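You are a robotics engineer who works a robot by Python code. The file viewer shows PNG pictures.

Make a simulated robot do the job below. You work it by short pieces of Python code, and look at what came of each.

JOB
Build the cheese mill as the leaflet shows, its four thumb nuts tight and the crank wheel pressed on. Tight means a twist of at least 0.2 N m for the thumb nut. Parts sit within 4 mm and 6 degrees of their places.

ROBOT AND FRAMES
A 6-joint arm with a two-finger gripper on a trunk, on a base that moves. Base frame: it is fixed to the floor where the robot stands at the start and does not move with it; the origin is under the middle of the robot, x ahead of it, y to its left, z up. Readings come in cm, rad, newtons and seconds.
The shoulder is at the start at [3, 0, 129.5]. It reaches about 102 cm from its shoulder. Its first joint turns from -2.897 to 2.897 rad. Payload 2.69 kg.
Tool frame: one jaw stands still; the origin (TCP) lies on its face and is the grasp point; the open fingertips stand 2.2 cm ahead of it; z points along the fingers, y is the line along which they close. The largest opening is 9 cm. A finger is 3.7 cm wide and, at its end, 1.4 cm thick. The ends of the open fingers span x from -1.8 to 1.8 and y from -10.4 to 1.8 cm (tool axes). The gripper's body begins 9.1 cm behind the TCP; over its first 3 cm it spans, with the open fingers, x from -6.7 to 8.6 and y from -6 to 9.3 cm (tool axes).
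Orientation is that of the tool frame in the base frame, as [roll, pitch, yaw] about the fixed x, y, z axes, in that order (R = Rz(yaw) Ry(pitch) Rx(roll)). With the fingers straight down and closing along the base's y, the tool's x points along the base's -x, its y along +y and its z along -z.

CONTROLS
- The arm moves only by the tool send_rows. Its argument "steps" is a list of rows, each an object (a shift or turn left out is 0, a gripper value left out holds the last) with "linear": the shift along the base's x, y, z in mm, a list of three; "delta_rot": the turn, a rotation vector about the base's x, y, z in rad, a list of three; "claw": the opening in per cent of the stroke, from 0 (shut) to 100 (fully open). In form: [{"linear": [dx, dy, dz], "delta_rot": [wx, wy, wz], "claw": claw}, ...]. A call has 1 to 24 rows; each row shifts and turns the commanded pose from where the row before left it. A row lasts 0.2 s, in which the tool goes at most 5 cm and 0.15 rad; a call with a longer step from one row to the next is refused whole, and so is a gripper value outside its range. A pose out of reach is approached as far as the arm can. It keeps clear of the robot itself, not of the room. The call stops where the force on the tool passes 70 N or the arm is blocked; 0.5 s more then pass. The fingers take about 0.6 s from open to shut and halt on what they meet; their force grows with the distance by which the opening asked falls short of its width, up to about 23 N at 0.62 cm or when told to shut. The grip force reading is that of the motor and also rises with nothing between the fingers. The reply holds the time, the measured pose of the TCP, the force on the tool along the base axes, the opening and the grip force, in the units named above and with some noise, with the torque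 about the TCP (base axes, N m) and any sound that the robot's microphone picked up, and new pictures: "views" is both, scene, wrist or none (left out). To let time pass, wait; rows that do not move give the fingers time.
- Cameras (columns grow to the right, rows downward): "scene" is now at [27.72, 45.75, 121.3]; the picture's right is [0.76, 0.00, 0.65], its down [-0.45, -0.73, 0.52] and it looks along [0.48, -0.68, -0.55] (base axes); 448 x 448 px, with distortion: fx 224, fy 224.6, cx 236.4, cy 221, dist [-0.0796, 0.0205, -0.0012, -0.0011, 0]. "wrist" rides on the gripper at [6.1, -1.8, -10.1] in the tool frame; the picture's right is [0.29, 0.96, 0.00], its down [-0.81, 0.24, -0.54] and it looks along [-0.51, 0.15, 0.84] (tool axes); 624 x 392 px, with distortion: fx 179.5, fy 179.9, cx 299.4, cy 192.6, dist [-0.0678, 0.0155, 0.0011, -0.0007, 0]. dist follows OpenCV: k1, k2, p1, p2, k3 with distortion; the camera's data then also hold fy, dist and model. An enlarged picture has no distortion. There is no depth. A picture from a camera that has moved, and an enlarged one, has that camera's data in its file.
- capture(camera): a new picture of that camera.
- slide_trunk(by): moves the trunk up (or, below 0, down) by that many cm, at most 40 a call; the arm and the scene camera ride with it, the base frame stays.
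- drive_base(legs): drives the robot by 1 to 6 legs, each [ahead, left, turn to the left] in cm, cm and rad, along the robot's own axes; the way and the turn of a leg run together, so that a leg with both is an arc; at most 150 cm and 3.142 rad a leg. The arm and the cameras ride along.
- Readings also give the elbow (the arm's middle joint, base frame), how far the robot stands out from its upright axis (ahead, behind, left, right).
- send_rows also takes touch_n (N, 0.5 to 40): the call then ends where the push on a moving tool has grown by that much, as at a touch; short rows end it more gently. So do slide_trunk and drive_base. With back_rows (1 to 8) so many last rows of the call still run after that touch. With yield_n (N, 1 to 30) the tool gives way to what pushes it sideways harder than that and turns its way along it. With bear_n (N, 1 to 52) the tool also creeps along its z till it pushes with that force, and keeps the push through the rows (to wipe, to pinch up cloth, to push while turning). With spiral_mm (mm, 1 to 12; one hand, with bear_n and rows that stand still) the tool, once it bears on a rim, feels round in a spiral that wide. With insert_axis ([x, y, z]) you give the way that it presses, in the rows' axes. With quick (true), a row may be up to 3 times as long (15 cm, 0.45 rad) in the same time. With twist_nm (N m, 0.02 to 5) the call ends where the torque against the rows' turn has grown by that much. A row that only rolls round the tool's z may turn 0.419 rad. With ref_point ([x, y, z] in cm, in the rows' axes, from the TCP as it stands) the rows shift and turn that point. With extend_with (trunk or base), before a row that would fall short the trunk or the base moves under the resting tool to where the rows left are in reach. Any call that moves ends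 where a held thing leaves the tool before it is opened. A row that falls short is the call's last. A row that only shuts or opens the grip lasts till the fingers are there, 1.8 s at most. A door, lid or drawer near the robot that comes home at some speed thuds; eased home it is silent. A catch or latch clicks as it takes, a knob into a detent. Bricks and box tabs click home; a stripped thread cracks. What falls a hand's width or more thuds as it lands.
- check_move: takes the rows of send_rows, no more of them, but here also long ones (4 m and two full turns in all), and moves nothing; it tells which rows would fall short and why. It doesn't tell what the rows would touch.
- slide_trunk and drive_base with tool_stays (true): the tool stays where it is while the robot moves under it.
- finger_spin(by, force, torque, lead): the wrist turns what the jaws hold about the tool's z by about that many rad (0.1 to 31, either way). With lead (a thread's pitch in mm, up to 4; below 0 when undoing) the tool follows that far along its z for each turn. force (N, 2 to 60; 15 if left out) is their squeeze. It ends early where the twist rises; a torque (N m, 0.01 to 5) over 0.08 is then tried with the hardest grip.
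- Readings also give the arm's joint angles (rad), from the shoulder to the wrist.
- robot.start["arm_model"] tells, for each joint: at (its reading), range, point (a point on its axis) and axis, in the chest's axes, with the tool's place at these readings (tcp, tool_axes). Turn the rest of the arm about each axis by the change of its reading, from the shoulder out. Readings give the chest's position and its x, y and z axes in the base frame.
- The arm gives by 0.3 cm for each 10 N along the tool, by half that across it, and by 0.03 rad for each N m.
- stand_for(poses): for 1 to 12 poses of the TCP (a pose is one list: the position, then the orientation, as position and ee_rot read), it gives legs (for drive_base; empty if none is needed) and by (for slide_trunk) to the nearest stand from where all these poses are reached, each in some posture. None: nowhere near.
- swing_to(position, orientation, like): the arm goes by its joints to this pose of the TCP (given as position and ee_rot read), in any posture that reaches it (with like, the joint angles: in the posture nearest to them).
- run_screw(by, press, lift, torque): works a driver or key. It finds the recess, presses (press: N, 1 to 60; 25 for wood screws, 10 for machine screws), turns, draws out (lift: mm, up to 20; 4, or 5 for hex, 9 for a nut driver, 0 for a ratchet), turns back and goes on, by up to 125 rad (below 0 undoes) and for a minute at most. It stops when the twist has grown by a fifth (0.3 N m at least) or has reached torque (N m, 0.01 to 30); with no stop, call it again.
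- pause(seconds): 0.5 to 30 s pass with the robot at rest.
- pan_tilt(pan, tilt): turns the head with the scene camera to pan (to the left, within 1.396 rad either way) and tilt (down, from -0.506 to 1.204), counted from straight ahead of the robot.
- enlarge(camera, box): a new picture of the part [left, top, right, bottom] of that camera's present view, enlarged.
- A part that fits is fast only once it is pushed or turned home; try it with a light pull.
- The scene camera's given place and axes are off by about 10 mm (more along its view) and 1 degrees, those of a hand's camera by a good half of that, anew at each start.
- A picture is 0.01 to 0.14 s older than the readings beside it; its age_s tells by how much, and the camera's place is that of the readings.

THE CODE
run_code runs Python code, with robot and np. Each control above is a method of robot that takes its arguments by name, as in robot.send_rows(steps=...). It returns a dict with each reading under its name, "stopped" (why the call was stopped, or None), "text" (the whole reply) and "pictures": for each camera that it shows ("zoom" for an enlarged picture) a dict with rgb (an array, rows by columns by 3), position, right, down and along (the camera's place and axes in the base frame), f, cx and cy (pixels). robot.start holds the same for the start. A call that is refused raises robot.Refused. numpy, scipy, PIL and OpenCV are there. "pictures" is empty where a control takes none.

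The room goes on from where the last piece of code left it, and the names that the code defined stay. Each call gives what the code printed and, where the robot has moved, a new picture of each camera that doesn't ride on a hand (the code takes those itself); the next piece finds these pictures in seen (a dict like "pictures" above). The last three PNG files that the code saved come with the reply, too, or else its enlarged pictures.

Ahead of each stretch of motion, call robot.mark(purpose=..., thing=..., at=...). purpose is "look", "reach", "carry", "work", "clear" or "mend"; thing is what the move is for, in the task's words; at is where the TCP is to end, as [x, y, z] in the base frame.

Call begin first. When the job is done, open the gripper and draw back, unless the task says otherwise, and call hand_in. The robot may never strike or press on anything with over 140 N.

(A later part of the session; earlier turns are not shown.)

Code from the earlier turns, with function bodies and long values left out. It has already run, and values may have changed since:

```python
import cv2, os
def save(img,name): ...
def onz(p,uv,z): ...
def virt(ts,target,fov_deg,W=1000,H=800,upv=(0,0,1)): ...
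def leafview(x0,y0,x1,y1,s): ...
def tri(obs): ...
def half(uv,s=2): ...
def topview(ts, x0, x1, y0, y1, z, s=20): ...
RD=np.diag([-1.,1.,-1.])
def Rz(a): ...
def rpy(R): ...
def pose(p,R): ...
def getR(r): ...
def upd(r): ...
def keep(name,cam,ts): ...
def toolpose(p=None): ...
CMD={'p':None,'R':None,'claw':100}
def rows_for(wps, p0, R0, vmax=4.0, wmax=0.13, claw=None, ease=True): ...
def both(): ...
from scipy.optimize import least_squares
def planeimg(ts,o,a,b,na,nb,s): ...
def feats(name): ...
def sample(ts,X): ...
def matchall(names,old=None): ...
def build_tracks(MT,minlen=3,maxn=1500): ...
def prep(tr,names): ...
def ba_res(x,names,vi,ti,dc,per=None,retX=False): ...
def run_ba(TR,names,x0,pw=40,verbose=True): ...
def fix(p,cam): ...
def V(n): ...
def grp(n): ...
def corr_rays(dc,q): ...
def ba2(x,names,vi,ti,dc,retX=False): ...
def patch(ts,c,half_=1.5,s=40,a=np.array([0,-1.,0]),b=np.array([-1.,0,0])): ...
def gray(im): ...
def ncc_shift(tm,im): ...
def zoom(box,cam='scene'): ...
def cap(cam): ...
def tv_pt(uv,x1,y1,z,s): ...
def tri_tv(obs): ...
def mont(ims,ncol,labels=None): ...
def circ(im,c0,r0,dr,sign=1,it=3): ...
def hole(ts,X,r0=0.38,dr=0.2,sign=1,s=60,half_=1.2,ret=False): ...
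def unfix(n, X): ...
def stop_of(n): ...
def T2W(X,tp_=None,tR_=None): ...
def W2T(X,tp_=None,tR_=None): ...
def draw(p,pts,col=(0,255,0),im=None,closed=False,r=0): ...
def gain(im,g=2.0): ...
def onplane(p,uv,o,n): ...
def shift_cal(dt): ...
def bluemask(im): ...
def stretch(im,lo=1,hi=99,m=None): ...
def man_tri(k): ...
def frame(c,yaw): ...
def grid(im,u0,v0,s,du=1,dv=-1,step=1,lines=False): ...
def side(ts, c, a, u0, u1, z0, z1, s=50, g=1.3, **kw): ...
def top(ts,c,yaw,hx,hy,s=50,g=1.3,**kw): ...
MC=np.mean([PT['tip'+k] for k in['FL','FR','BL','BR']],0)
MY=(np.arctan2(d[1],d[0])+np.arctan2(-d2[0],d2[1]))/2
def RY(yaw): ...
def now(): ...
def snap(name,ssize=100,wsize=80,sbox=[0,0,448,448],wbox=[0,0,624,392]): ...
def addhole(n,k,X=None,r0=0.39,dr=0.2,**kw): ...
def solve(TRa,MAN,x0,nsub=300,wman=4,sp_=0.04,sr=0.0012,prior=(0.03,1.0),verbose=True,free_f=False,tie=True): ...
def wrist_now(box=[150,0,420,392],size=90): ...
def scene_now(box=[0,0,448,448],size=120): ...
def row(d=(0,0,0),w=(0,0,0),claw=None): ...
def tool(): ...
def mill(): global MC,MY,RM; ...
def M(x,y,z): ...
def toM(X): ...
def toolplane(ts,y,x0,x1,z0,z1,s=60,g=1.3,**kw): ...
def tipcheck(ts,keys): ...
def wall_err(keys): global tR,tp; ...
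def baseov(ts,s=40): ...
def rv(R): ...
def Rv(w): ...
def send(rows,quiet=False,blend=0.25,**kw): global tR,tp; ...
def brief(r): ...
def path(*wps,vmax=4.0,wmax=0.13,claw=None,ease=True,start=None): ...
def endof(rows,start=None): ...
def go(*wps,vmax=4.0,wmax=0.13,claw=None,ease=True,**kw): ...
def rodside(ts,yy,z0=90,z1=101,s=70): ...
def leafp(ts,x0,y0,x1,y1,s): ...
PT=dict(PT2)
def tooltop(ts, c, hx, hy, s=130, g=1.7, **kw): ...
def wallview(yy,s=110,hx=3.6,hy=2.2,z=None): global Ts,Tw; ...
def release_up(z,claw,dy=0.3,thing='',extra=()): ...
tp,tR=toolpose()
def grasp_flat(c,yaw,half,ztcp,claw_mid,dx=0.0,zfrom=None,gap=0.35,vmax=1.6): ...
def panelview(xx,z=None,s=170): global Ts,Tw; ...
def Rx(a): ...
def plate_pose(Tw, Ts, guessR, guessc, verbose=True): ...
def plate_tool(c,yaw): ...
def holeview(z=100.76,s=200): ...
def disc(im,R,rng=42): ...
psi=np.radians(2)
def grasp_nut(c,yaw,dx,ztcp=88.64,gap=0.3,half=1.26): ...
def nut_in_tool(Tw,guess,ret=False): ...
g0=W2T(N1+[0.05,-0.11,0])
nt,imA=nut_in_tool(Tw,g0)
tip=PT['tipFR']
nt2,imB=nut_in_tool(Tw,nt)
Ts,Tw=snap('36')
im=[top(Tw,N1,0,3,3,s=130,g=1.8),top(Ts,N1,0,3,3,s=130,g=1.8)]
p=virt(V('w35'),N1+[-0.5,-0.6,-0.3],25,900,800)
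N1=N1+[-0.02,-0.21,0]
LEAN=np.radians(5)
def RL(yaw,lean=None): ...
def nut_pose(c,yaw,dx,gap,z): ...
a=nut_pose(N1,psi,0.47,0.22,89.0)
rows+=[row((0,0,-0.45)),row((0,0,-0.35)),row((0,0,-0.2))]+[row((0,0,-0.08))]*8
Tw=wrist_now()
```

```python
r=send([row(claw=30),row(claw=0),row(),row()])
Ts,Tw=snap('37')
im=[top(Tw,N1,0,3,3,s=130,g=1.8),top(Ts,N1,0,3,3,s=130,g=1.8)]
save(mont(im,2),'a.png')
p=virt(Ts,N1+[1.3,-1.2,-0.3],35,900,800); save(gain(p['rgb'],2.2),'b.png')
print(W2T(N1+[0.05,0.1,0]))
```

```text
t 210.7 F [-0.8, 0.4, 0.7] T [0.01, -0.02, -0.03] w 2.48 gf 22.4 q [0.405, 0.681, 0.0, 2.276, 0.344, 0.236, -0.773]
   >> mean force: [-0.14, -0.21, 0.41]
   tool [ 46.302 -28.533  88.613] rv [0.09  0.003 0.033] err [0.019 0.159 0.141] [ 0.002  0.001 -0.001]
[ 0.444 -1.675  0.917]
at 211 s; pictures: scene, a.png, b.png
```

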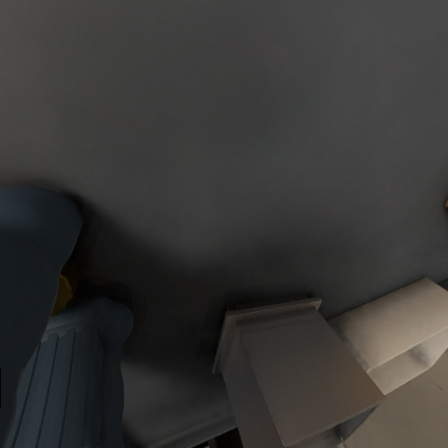

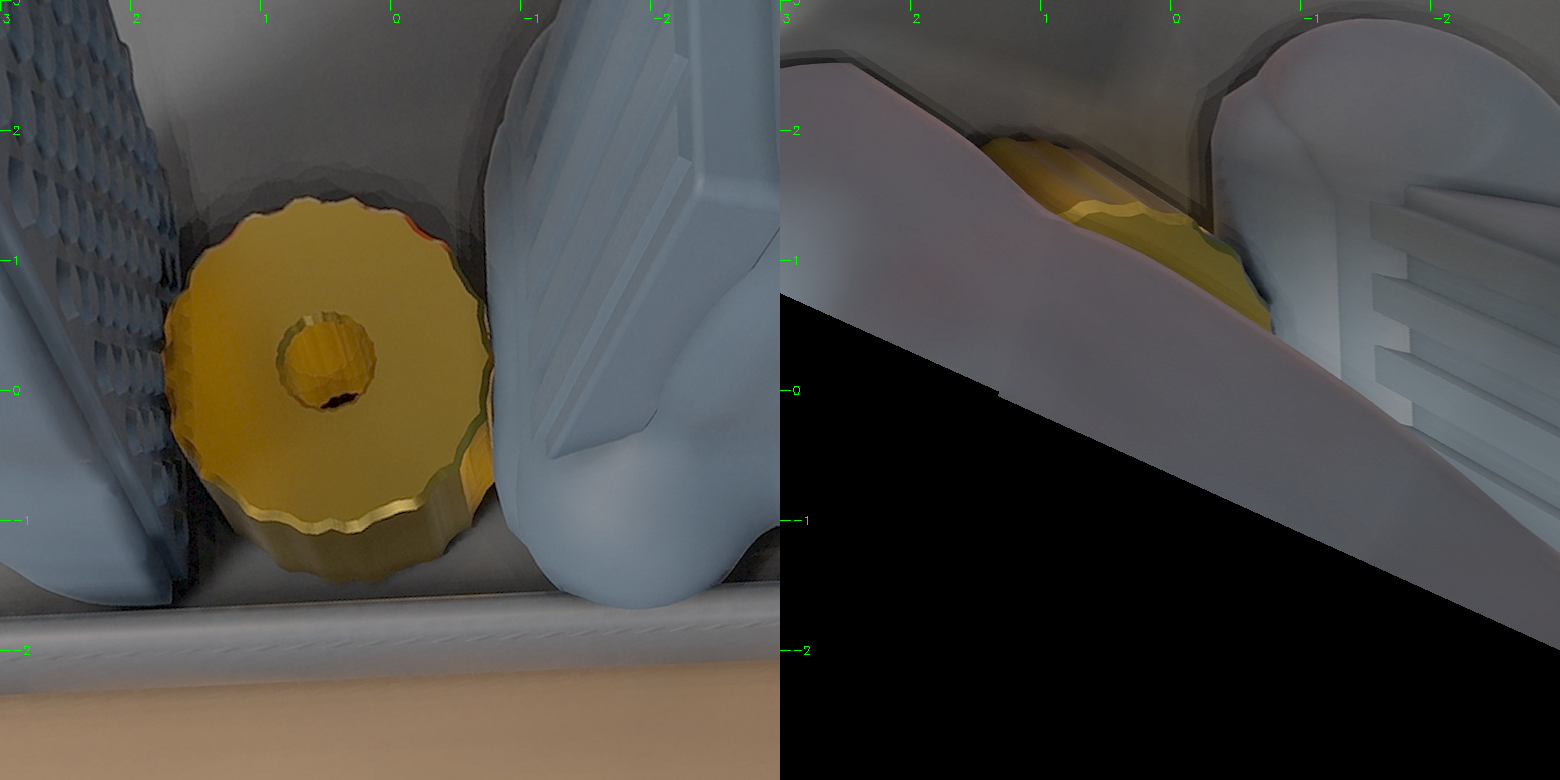

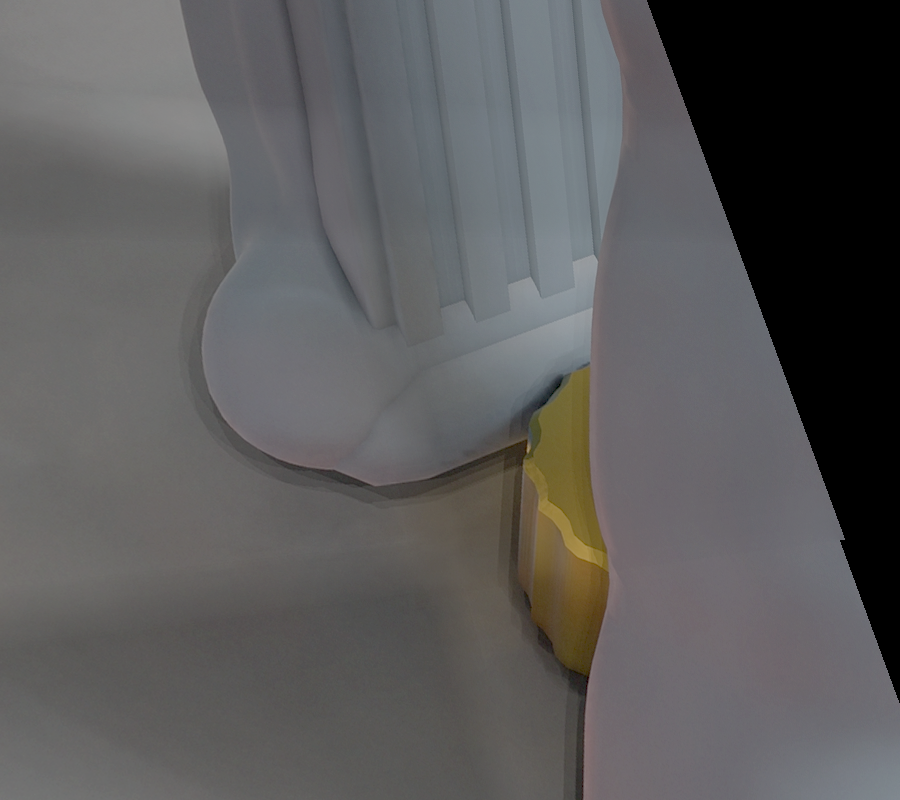

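```python
nt=W2T(N1+[0.21,0.49,0]); print(nt)
def nut_view(ts,nt,s=130,h=2.0):
    # horizontal plane through the nut's top, axes turned with the tool's yaw
    yaw=np.arctan2(-tR[1,0],-tR[0,0]); return top(ts,T2W(nt),yaw,h,h,s=s,g=1.8)
imA=nut_view(Tw,nt); imAs=nut_view(Ts,nt)
CMD['p']=tp.copy()
robot.mark(purpose='carry',thing='thumb nut',at=[float(tip[0]),float(tip[1]),102.9])
r=go((CMD['p']+[0.1,0.1,1.0],None),(CMD['p']+[0.2,1.0,5.0],None),vmax=2.5)
Tw=wrist_now(); Ts=scene_now([0,150,200,400],100)
save(mont([imA,nut_view(Tw,nt),imAs,nut_view(Ts,nt)],2),'a.png')
```

```text
[ 0.271 -1.292  0.951]
t 211.9 F [-0.3, 0.8, -1.9] T [0.04, -0.05, 0.01] w 2.48 gf 23.2 q [0.379, 0.545, 0.0, 2.299, 0.239, 0.344, -0.637]
   tool [ 46.43  -27.481  93.663] rv [0.088 0.004 0.031] err [-0.055  0.039  0.038] [ 0.     0.002 -0.002]
at 212 s; pictures: scene, a.png
```

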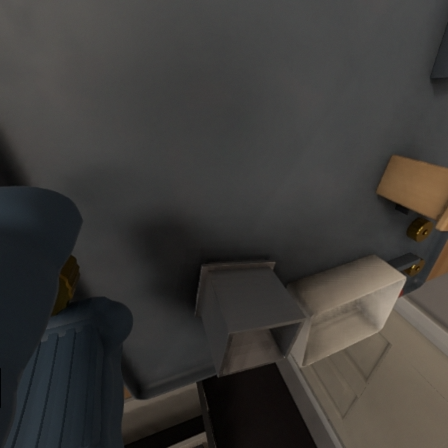

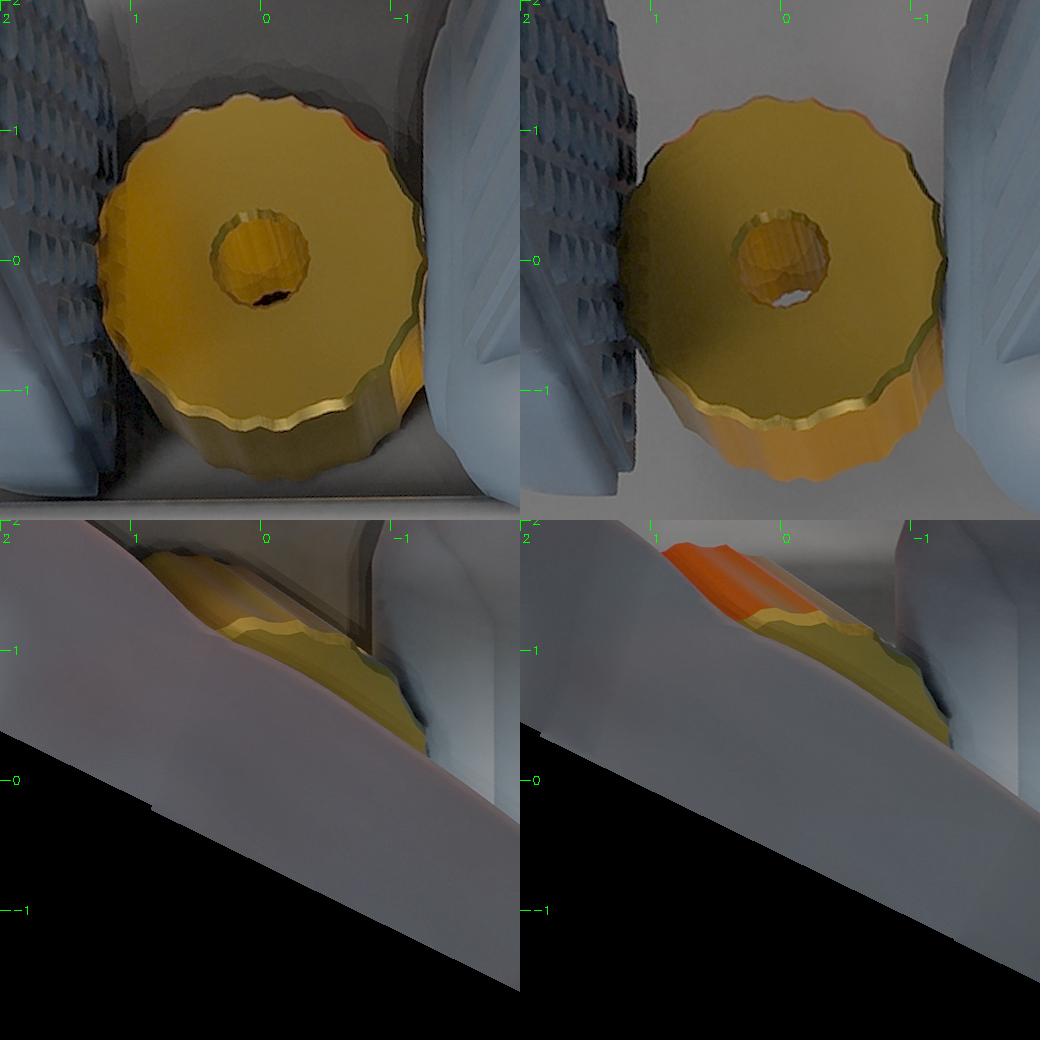

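```python
nt=nt+[0.0,0,0.04]
NH=1.18
def tool_for(nt,R,Xtop): return np.asarray(Xtop,float)-R@nt
psi2=2.45
tip=PT['tipFR']+[0.06,0.25,0]
pH=tool_for(nt,RL(psi2),tip+[0,0,NH+3.2]); print(pH)
rows=path(((46.5,-18,100),RL(0.55)),((46.2,5,106.5),RL(1.8)),(pH,RL(psi2)),vmax=4.0,wmax=0.14)
print(len(rows),robot.check_move(steps=rows[:24])['text'])
r=send(rows+[row()])
Ts,Tw=snap('38')
im=[top(Tw,M(0,0,100.76),MY,8,9,s=45),top(Ts,M(0,0,100.76),MY,8,9,s=45)]
save(mont(im,2),'a.png')
save(mont([nut_view(Tw,nt),nut_view(Ts,nt)],2),'b.png')
```

```text
[ 45.64   16.324 106.259]
19 every row is in reach
t 217.0 F [0.0, -0.1, -0.6] T [0.04, 0.01, 0.01] w 2.48 gf 22.7 q [-0.723, 0.431, 0.0, 1.955, -0.014, 0.84, -1.716]
   tool [ 45.672  16.099 106.315] rv [0.044 0.106 2.446] err [ 0.023 -0.169  0.042] [ 0.002  0.003 -0.002]
at 217 s; pictures: scene, a.png, b.png
```

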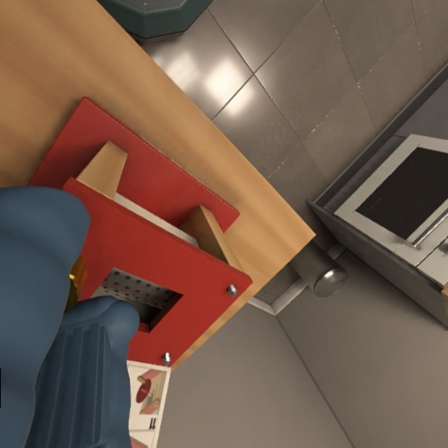

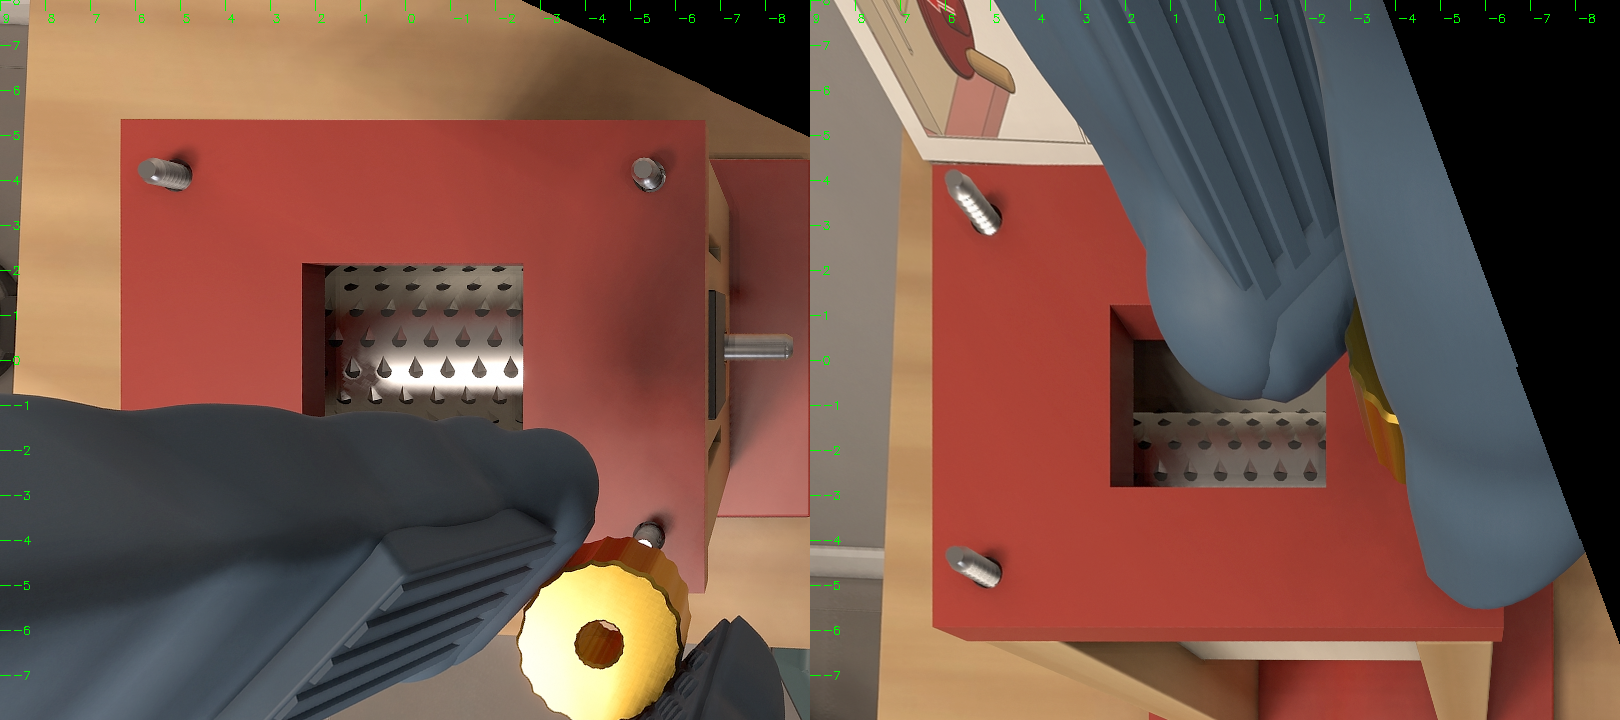

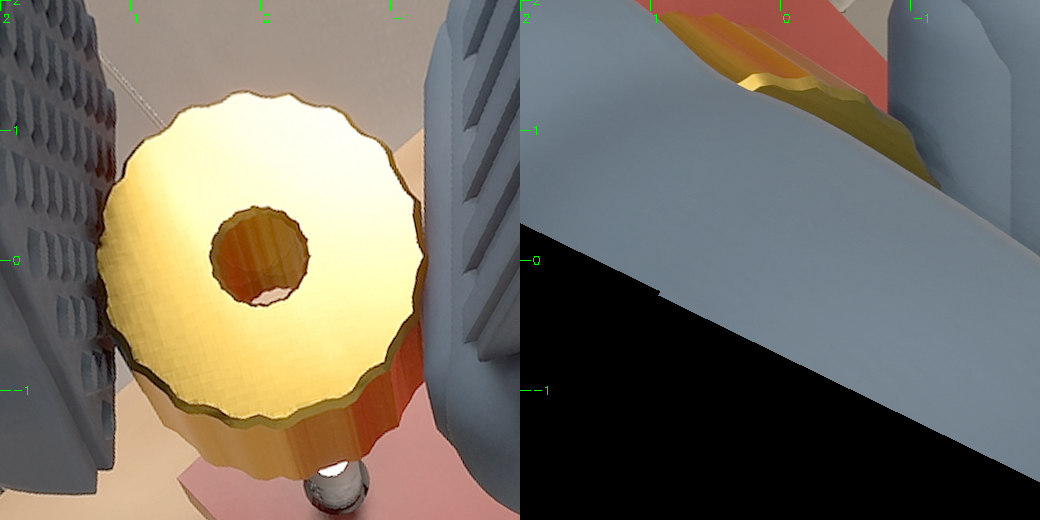

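```python
RODS={'FL':(-4.2,5.5),'FR':(-4.2,-5.5),'BL':(4.2,5.5),'BR':(4.2,-5.5)}
def rodviews(off=(0,0.2),z=100.76,s=160,h=1.2):
    ims=[];lab=[]
    for ts,n in((Tw,'w'),(Ts,'s')):
        for k,(x,y) in RODS.items():
            ims.append(top(ts,M(x+off[0],y+off[1],z),MY,h,h,s=s,g=1.2,step=0.5)); lab.append('      '+n+k)
    return mont(ims,4,lab)
save(rodviews(),'a.png')
```

```text
at 217 s; pictures: a.png
```

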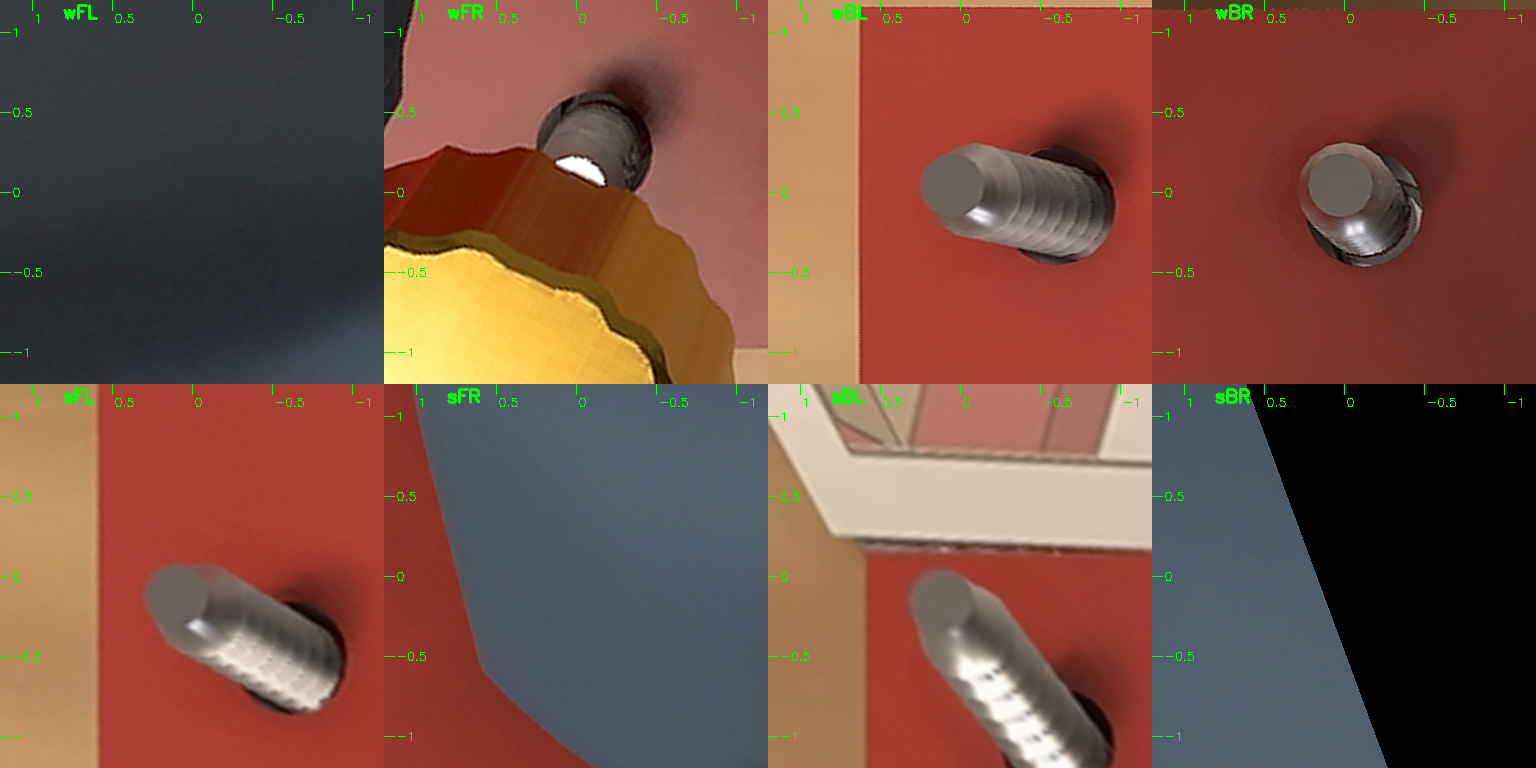

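```python
nt=nt+[-0.03,0,0]
def fit_tips(Tw,keys,off,z=100.76,show=True):
    out={};ims=[]
    for k in keys:
        x,y=RODS[k]; X=M(x+off[0],y+off[1],z); s=160;h=0.8
        im=patch(Tw,X,h,s)
        # flat disc of the tip: least texture inside, edge around
        c,sc=disc(im,0.195*s,rng=55); c,r=circ(im,c,0.195*s,4,0,it=2)
        Xn=X+np.array([-(c[1]/s-h),-(c[0]/s-h),0]); m=toM(Xn)
        out[k]=m[:2]-[x,y]; im=gain(im,1.3).copy(); cv2.circle(im,(int(c[0]*16),int(c[1]*16)),int(r*16),(0,255,0),1,cv2.LINE_AA,4); ims.append(im)
        print(k,np.round(out[k],3),round(r/s,3))
    return out,ims
o,ims=fit_tips(Tw,['BL','BR'],(0.03,0.22))
OFF=np.array([0.03,0.21])
tipW=M(-4.2+OFF[0],-5.5+OFF[1],100.76)
d=tipW+[0,0,NH+0.35]-T2W(nt); print('move',d,'cmd-tp',CMD['p']-tp)
tgt=tool_for(nt,RL(psi2),tipW+[0,0,NH+0.35])
r=send(path((tgt,RL(psi2)),vmax=1.5)+[row()])
Tw=wrist_now([0,0,420,392],70)
o,ims2=fit_tips(Tw,['BL','BR'],OFF)
print('nut top in mill frame',toM(T2W(nt)))
save(mont(ims+ims2,4),'a.png'); save(top(Tw,M(0,0,100.76),MY,8,9,s=45),'b.png')
```

```text
BL [0.044 0.254] 0.2
BR [0.048 0.225] 0.198
move [-0.057  0.163 -2.923] cmd-tp [-0.023  0.169 -0.042]
t 218.1 F [0.3, 0.0, 0.0] T [-0.02, -0.01, -0.01] w 2.48 gf 23.0 q [-0.726, 0.482, 0.0, 1.97, -0.016, 0.771, -1.71]
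   tool [ 45.604  16.298 103.264] rv [0.044 0.105 2.447] err [-0.006  0.026 -0.095] [ 0.002  0.003 -0.001]
BL [0.03  0.228] 0.2
BR [0.044 0.23 ] 0.199
nut top in mill frame [ -4.179  -5.252 102.163]
at 218 s; pictures: scene, a.png, b.png
```

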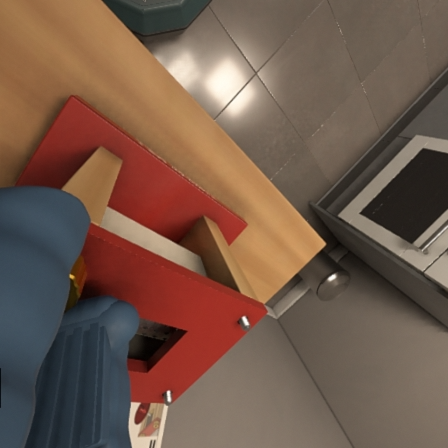

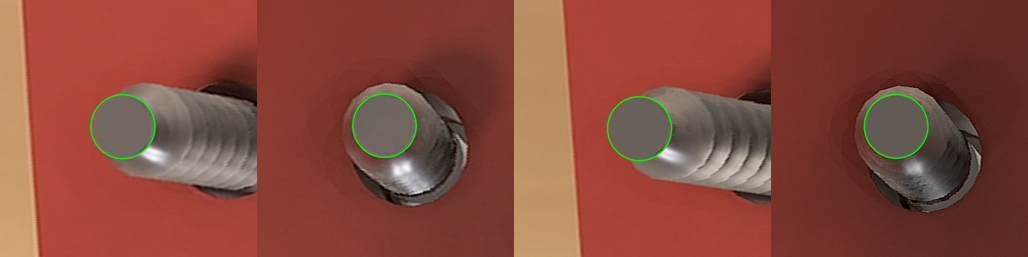

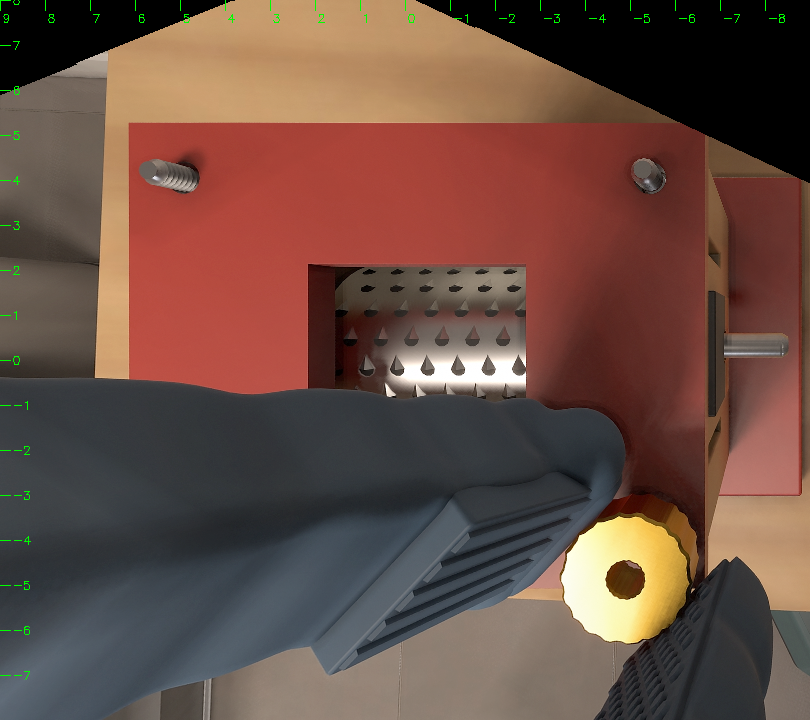

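```python
rows=[row((0.012,-0.02,-0.1))]+[row((0,0,-0.07))]*10
r=send(rows,touch_n=2.5)
Tw=wrist_now([0,0,420,392],70); Ts=scene_now([0,150,200,400],100)
o,ims2=fit_tips(Tw,['BL','BR'],OFF)
print('nut top in mill frame',toM(T2W(nt)))
save(mont([nut_view(Tw,nt),nut_view(Ts,nt)],2),'b.png')
```

```text
t 220.9 F [-0.1, 2.9, 1.8] T [-0.03, 0.0, -0.01] w 2.48 gf 23.0 q [-0.726, 0.492, 0.0, 1.974, -0.016, 0.757, -1.71]
   >> stopped in row 11: the force on the tool changed by as much as was asked; the commanded pose now lies on the row's line, as far along as the tool got
   tool [ 45.675  16.285 102.67 ] rv [0.043 0.105 2.448] err [0.054 0.033 0.   ] [0.002 0.002 0.   ]
BL [0.129 0.291] 0.201
BR [0.152 0.238] 0.2
nut top in mill frame [ -4.108  -5.269 101.569]
at 221 s; pictures: scene, b.png
```

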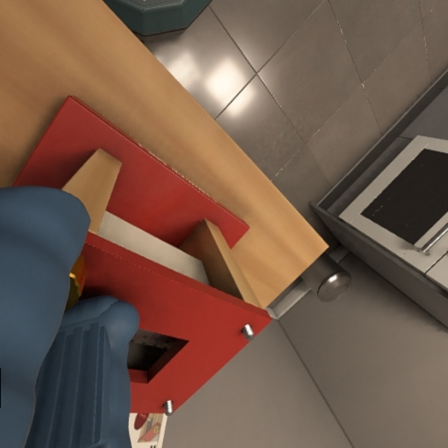

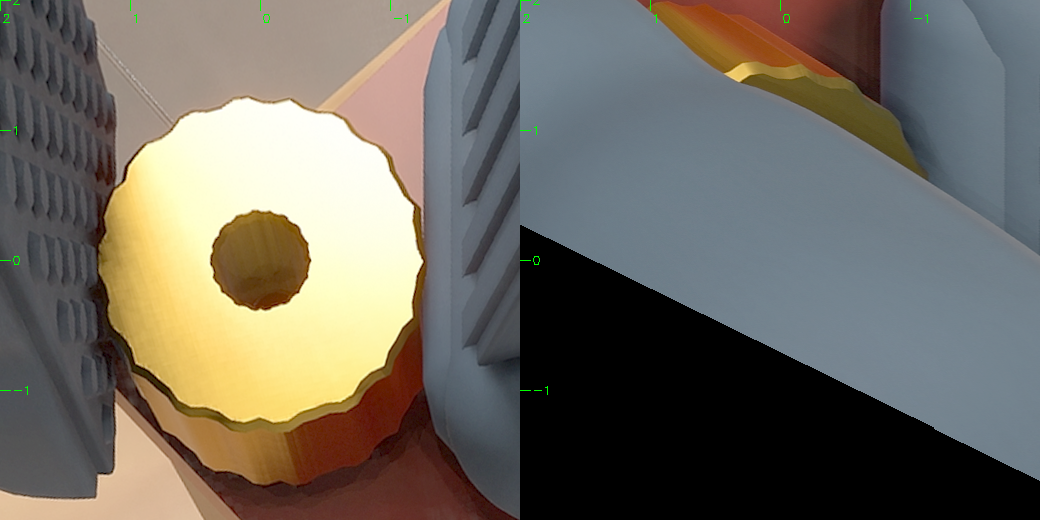

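```python
robot.mark(purpose='work',thing='thumb nut',at=[float(x) for x in tp])
def nut_true(nt): return np.array([nt[0]+0.04,-1.235,nt[2]])
ref=tR@nut_true(nt); print(ref, tp+ref)
r=send([row(w=(0,0,-0.148))]*24,bear_n=3.0,insert_axis=[0,0,-1],ref_point=[float(x) for x in ref],twist_nm=0.15)
print(r['text'])
Ts,Tw=snap('39')
print('nut top in mill frame',toM(T2W(nt)))
save(mont([nut_view(Tw,nt),nut_view(Ts,nt)],2),'b.png')
im=[top(Tw,M(0,0,100.76),MY,8,9,s=45),top(Ts,M(0,0,100.76),MY,8,9,s=45)]
save(mont(im,2),'a.png')
```

```text
[ 0.943  0.704 -1.096] [ 46.618  16.99  101.574]
t 226.5 F [2.3, 1.8, 1.3] T [0.0, 0.05, 0.02] w 2.48 gf 23.3 q [-0.716, 0.461, 0.0, 2.035, -0.031, 0.559, 1.843]
   tool [ 47.681  17.304 102.543] rv [ 0.079 -0.045 -1.1  ] err [0. 0. 0.] [0. 0. 0.]
time: 226.5
position: [47.64, 17.19, 102.55]
ee_rot: [3.056, -0.004, 2.041]
force: [2.3, 1.8, 1.3]
ft_torque: [0.0, 0.05, 0.02]
grip_width: 2.48
finger_force: 23.3
joint angles: [-0.716, 0.461, 0.0, 2.035, -0.031, 0.559, 1.843]
elbow: [26.04, -0.96, 154.26]
joints allow a turn about the tool's z of: [1.047, -4.887]
trunk travel left (down, up): [-26.4, 27.6]
robot x, y, heading: [7.04, -15.12, -0.003]
stands out: [51.2, 27.0, 39.2, 27.0]
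chest position: [7.21, -14.93, 119.55]
chest axes: [[1.0, 0.0002, -0.0025], [-0.0002, 1.0, -0.0019], [0.0025, 0.0019, 1.0]]
head pan, tilt: [-0.351, 0.621]
nut top in mill frame [ -4.239  -5.342 101.445]
at 227 s; pictures: scene, b.png, a.png
```

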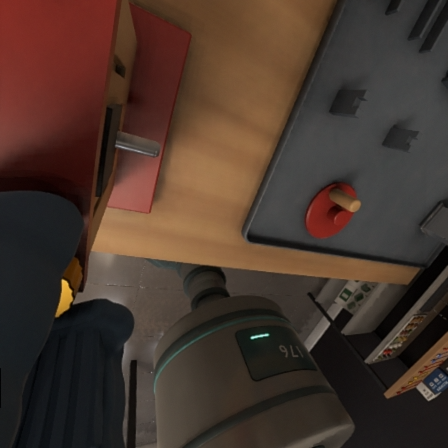

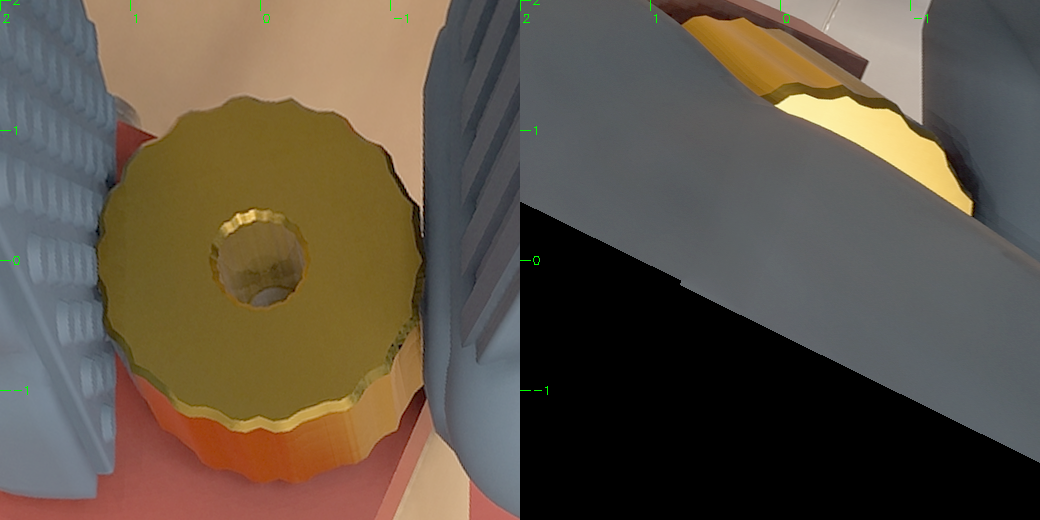

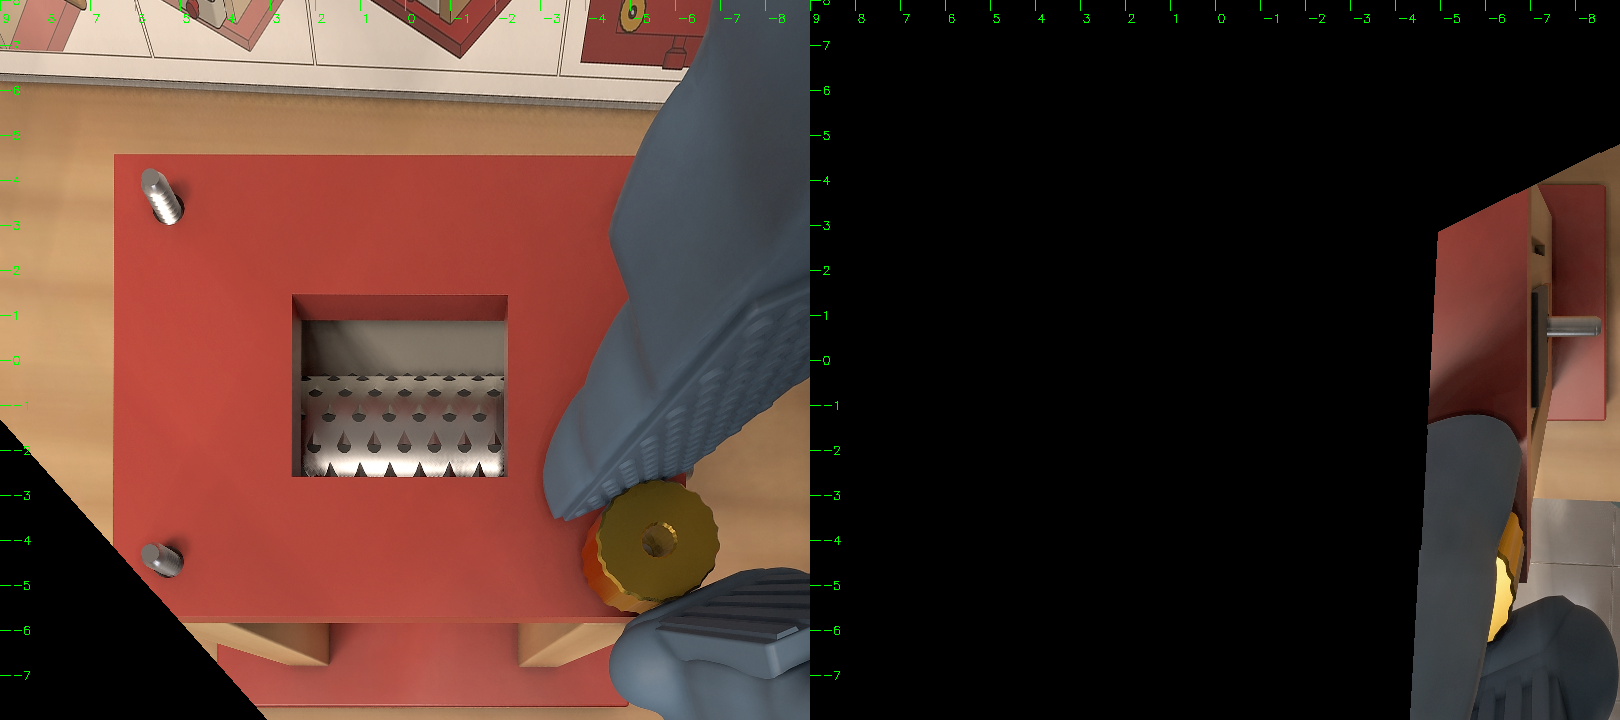

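```python
from scipy.ndimage import gaussian_filter1d
def edgefit(tss,segs,frame,p0,free,rng=0.3,it=3,step=0.15,show=False,minw=4.0):
    """segs: list of (A,B,normal) in the part's frame; frame(p,X)->world. Looks for the colour edge across each segment."""
    p=np.array(p0,float); free=np.array(free)
    for k in range(it):
        obs=[]
        for ts in tss:
            for si,(A,B,n) in enumerate(segs):
                A,B,n=map(lambda v:np.array(v,float),(A,B,n)); m=max(3,int(np.linalg.norm(B-A)/step))
                P=A+(B-A)*np.linspace(0,1,m)[:,None]; u=np.arange(-rng,rng+1e-6,0.01)
                W=frame(p,P[:,None,:]+u[None,:,None]*n)
                im=sample(ts,W).astype(float); ok=(im.sum(-1)>0).all(1)
                g=np.linalg.norm(gaussian_filter1d(im,2.0,axis=1,order=1),axis=-1)
                j=g[:,3:-3].argmax(1)+3; w=g.max(1)
                for i in np.where(ok&(w>minw*0.2))[0]:
                    obs.append((ts[0]['position'],W[i,j[i]],P[i],(B-A)/np.linalg.norm(B-A),si))
        O=np.array([o[0] for o in obs]);Wp=np.array([o[1] for o in obs]);Pp=np.array([o[2] for o in obs]);D=np.array([o[3] for o in obs]);S=np.array([o[4] for o in obs])
        rays=Wp-O; rays/=np.linalg.norm(rays,axis=1,keepdims=True)
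        def res(q):
            pp=p.copy(); pp[free]=q; a=frame(pp,Pp); d=frame(pp,Pp+D)-a
            n=np.cross(d,rays); n/=np.linalg.norm(n,axis=1,keepdims=True)
            return ((a-O)*n).sum(1)
        s=least_squares(res,p[free],loss='cauchy',f_scale=0.015 if k else 0.04); p[free]=s.x; rng=max(0.1,rng*0.5)
    e=res(s.x)
    if show: print('inliers',[(int(((np.abs(e)<0.03)&(S==i)).sum()),int((S==i).sum()),round(float(np.median(e[S==i])),3) if (S==i).any() else None) for i in range(len(segs))])
    return p
def millframe(p,X): # p: dx,dy,z,dyaw
    return (X@Rz(p[3]).T+[p[0],p[1],p[2]])@RM.T+[MC[0],MC[1],0]
def rect(hx,hy,z=0,m=0.3):
    return [((hx,-hy+m,z),(hx,hy-m,z),(1,0,0)),((-hx,-hy+m,z),(-hx,hy-m,z),(1,0,0)),((-hx+m,hy,z),(hx-m,hy,z),(0,1,0)),((-hx+m,-hy,z),(hx-m,-hy,z),(0,1,0))]
PLATE=rect(5.5,6.8)+rect(2.16,2.56)
for n in ['w33','w38','w39','s33','s38']:
    print(n,edgefit([V(n)],PLATE,millframe,[0.03,0.22,99.98,0],[0,1,2,3],show=True))
o,ims=fit_tips(Tw,['BL','FL'],(-0.1,0.2))
```

```text
inliers [(63, 64, -0.001), (86, 86, 0.0), (37, 39, 0.002), (69, 69, -0.008), (15, 16, 0.009), (19, 21, -0.02), (5, 11, -0.015), (23, 23, 0.002)]
w33 [ 0.032  0.235 99.953 -0.   ]
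inliers [(86, 86, 0.001), (21, 57, -0.006), (41, 42, 0.008), (43, 69, -0.001), (20, 28, -0.028), (1, 2, -0.046), (21, 21, -0.024), (3, 22, -0.037)]
w38 [  0.023   0.131 100.159  -0.002]
inliers [(80, 80, -0.001), (75, 77, 0.001), (59, 59, -0.001), (16, 27, 0.009), (30, 30, 0.005), (24, 30, -0.006), (23, 23, 0.001), (14, 24, 0.027)]
w39 [-0.05   0.211 99.968 -0.002]
inliers [(48, 54, -0.0), (38, 38, -0.002), (69, 69, 0.002), (0, 0, None), (10, 12, 0.006), (23, 23, -0.002), (24, 24, -0.007), (6, 8, 0.011)]
s33 [ 0.038  0.307 99.95   0.   ]
inliers [(29, 40, 0.005), (84, 86, -0.0), (69, 69, 0.001), (2, 2, -0.013), (6, 8, 0.006), (30, 30, -0.008), (24, 24, -0.007), (18, 19, 0.002)]
s38 [ -0.092   0.338 100.005  -0.001]
BL [-0.127  0.171] 0.197
FL [-0.082  0.176] 0.198
at 227 s; pictures: none, as the robot has not moved
```

```python
def yaw_of(R): return np.arctan2(-R[1,0],-R[0,0])
def poses_to_rows(poses,claw=None):
    p,R=CMD['p'],CMD['R']; rows=[]
    for P,Q in poses:
        rows.append(row(P-p,rv(Q@R.T))); p,R=P,Q
    if claw is not None: rows[0]['claw']=claw
    return rows
def back_stroke(C,psi0,psi1,z1,lean1=0.0,dx1=0.0,gap=0.38,wstep=0.14):
    R0=CMD['R']; o0=Rz(-psi0)@(CMD['p']-[C[0],C[1],0]); T0=rv(Rz(-psi0)@R0@RD.T); T1=np.array([lean1,0,0])
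    o1=np.array([dx1,1.245-np.sin(lean1),z1]); n=int(np.ceil(abs(psi1-psi0)/wstep)); poses=[]
    poses.append((np.array([C[0],C[1],0])+Rz(psi0)@(o0+[0,gap,0]),R0))
    for k in range(1,n+1):
        f=k/n; ps=psi0+(psi1-psi0)*f; o=o0+(o1-o0)*f+[0,gap*(1 if k<n-1 else (0.7 if k<n else 0.2)),0]
        poses.append((np.array([C[0],C[1],0])+Rz(ps)@o,Rz(ps)@Rv(T0+(T1-T0)*f)@RD))
    poses.append((np.array([C[0],C[1],0])+Rz(psi1)@o1,poses[-1][1]))
    return [row(claw=38)]+poses_to_rows(poses)
C=np.array([46.60,17.02])
ps0=yaw_of(CMD['R']); rows=back_stroke(C,ps0,0.9,102.30); print(len(rows))
r=send(rows+[row()])
Ts,Tw=snap('40')
pf=edgefit([Tw],PLATE,millframe,[0.03,0.22,99.98,0],[0,1,2,3],show=True); print(pf)
Xn=millframe(pf,np.array([-4.2,-5.5,1.48])); print('nut top by plate, tool frame',W2T(Xn))
g=W2T(Xn); c,im=nut_in_tool(Tw,g)
save(mont([im,tooltop(Tw,g,2.5,2.5,s=100),tooltop(Ts,g,2.5,2.5,s=100)],3),'a.png')
```

```text
18
t 230.7 F [-0.5, 1.4, 1.3] T [0.03, 0.0, 0.01] w 3.47 gf 0.0 q [-0.745, 0.48, 0.0, 2.012, -0.003, 0.644, -0.154]
   tool [ 45.559  17.697 102.163] rv [-0.001 -0.006  0.901] err [-0.049 -0.073 -0.103] [ 0.001 -0.004  0.001]
inliers [(66, 68, -0.0), (16, 40, -0.002), (30, 31, 0.007), (28, 39, 0.001), (30, 30, 0.003), (13, 29, 0.005), (21, 24, -0.011), (23, 24, 0.0)]
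[ 0.105  0.011 99.911  0.002]
nut top by plate, tool frame [-0.005 -1.398  0.776]
nut hole [-0.08  -1.364  0.776] 0.374 rim [-0.069 -1.358  0.776] 1.249
at 231 s; pictures: scene, a.png
```

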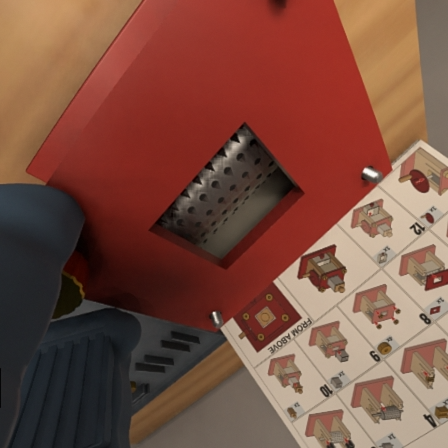

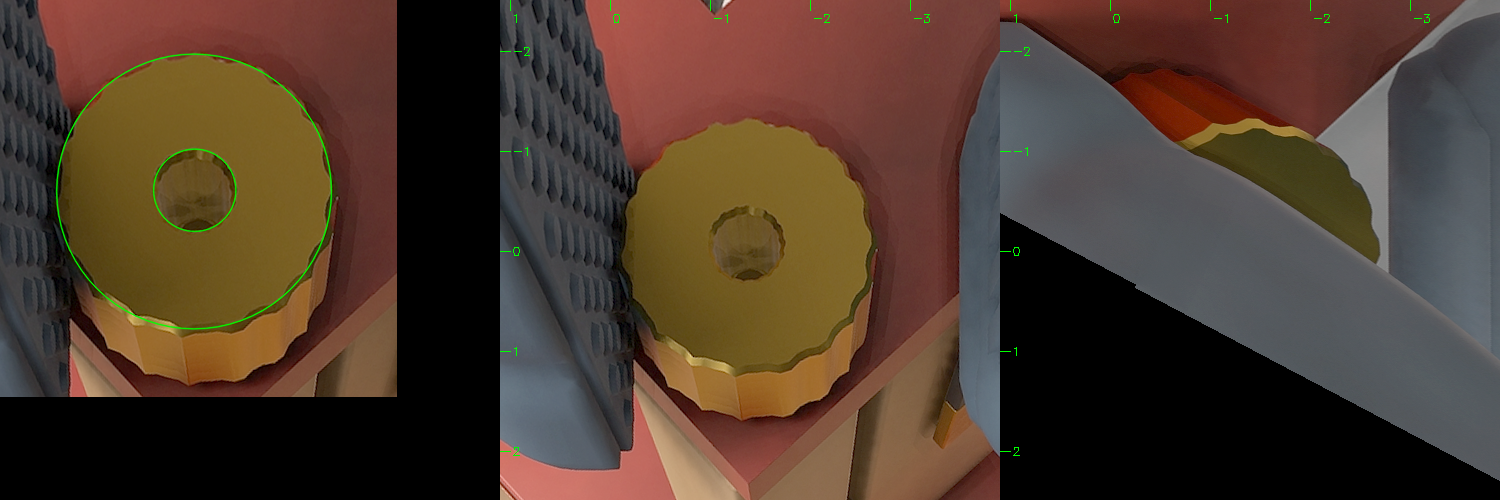

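```python
def spin(**kw):
    global tp,tR
    r=upd(robot.finger_spin(**kw)); tp,tR=toolpose(); CMD['p']=tp.copy(); CMD['R']=tR.copy(); brief(r); print('   tool',tp,'rv',rv(tR@RD.T)); return r
def nut_check(key,h=1.3,p0=(0.05,0.15,99.95,0)):
    global Tw,Ts,pf
    Tw=wrist_now([0,0,624,392],80); Ts=scene_now([0,0,448,448],110)
    pf=edgefit([Tw,Ts],PLATE,millframe,p0,[0,1,2,3],show=True); print('plate',pf)
    g=W2T(millframe(pf,np.array([*RODS[key],h]))); print('nut top (guess) in tool',g)
    save(mont([tooltop(Tw,g,2.5,2.5,s=130),tooltop(Ts,g,2.5,2.5,s=130)],2),'a.png')
r=spin(by=3.2,force=15,torque=0.3,lead=0.1)
nut_check('FR',1.43)
```

```text
t 256.8 F [-2.2, 0.9, -0.1] T [0.03, -0.02, 0.01] w 2.43 gf 22.9 q [-0.714, 0.489, 0.0, 1.984, -0.044, 0.658, 2.978]
   >> fingers rolled: 2.845
   >> strokes: 5
   >> stopped: the arm has no room for the strokes
   tool [ 47.671  16.828 102.501] rv [ 0.018 -0.03  -2.228]
inliers [(51, 51, 0.0), (59, 93, 0.001), (0, 0, None), (45, 64, -0.003), (30, 30, 0.011), (29, 30, -0.008), (24, 24, 0.0), (24, 24, 0.019)]
plate [ -0.241   0.141 100.025  -0.009]
nut top (guess) in tool [-0.752 -1.253  1.01 ]
at 257 s; pictures: scene, a.png
```

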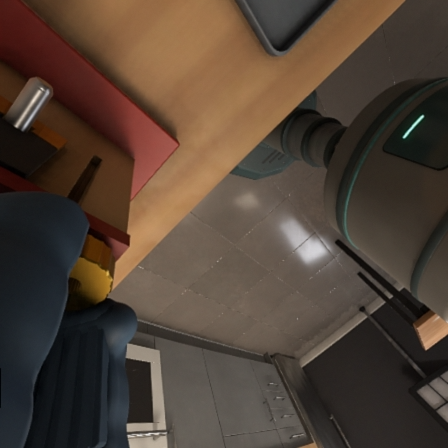

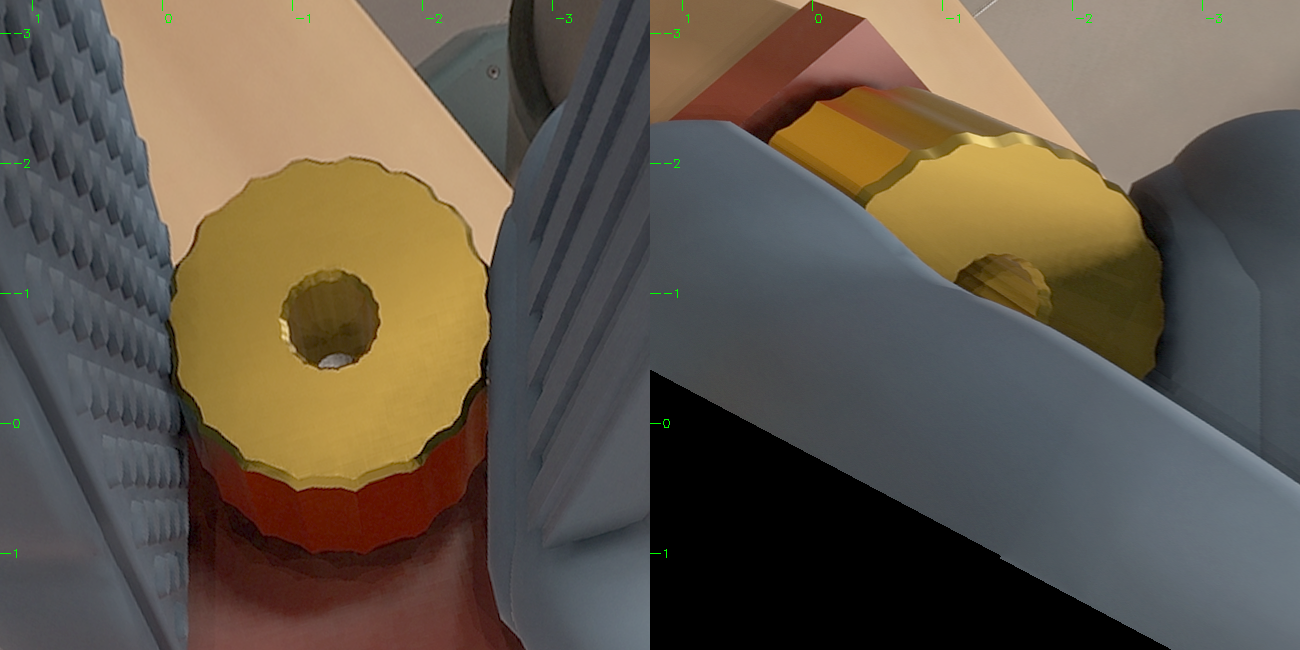

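```python
LEAN6=np.radians(6)
c,im=nut_in_tool(Tw,np.array([-0.8,-1.29,1.01]))
C=T2W(nut_true(c))[:2]; print(C)
robot.mark(purpose='work',thing='thumb nut',at=[float(C[0]),float(C[1]),102.35])
ps0=yaw_of(CMD['R']); PSA=3.3
rows=back_stroke(C,ps0,PSA,102.36,lean1=LEAN6,wstep=0.29); print(len(rows))
r=send(rows+[row()],quick=True)
Ts,Tw=snap('41')
pf=edgefit([Tw],PLATE,millframe,[-0.2,0.15,99.98,-0.005],[0,1,2,3],show=True); print(pf)
Xn=millframe(pf,np.array([-4.2,-5.5,1.43])); print('nut top by plate, tool frame',W2T(Xn))
g=W2T(Xn); c,im=nut_in_tool(Tw,g)
save(mont([im,nut_view(Tw,g),nut_view(Ts,g)],3),'a.png')
im=[top(Tw,M(0,0,87.65),MY,14,14,s=28,step=2),top(Ts,M(0,0,87.65),MY,14,14,s=28,step=2)]
save(mont(im,2),'b.png')
```

```text
nut hole [-0.798 -1.29   1.01 ] 0.383 rim [-0.817 -1.293  1.01 ] 1.231
[46.254 16.968]
23
t 261.9 F [0.6, -3.7, 1.0] T [-0.04, -0.01, 0.02] w 3.45 gf 0.1 q [-0.747, 0.49, 0.0, 1.99, -0.14, 0.717, -2.447]
   tool [ 46.36   15.754 102.412] rv [ 0.014 -0.159 -2.976] err [-0.055 -0.065  0.039] [-0.001 -0.001  0.002]
inliers [(9, 9, 0.001), (47, 59, 0.009), (35, 35, -0.001), (63, 69, -0.0), (4, 27, -0.039), (30, 30, -0.009), (24, 24, -0.01), (20, 22, 0.02)]
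[ -0.237   0.139 100.061  -0.009]
nut top by plate, tool frame [ 0.087 -1.319  0.786]
nut hole [ 0.019 -1.34   0.786] 0.378 rim [ 0.048 -1.361  0.786] 1.236
at 262 s; pictures: scene, a.png, b.png
```

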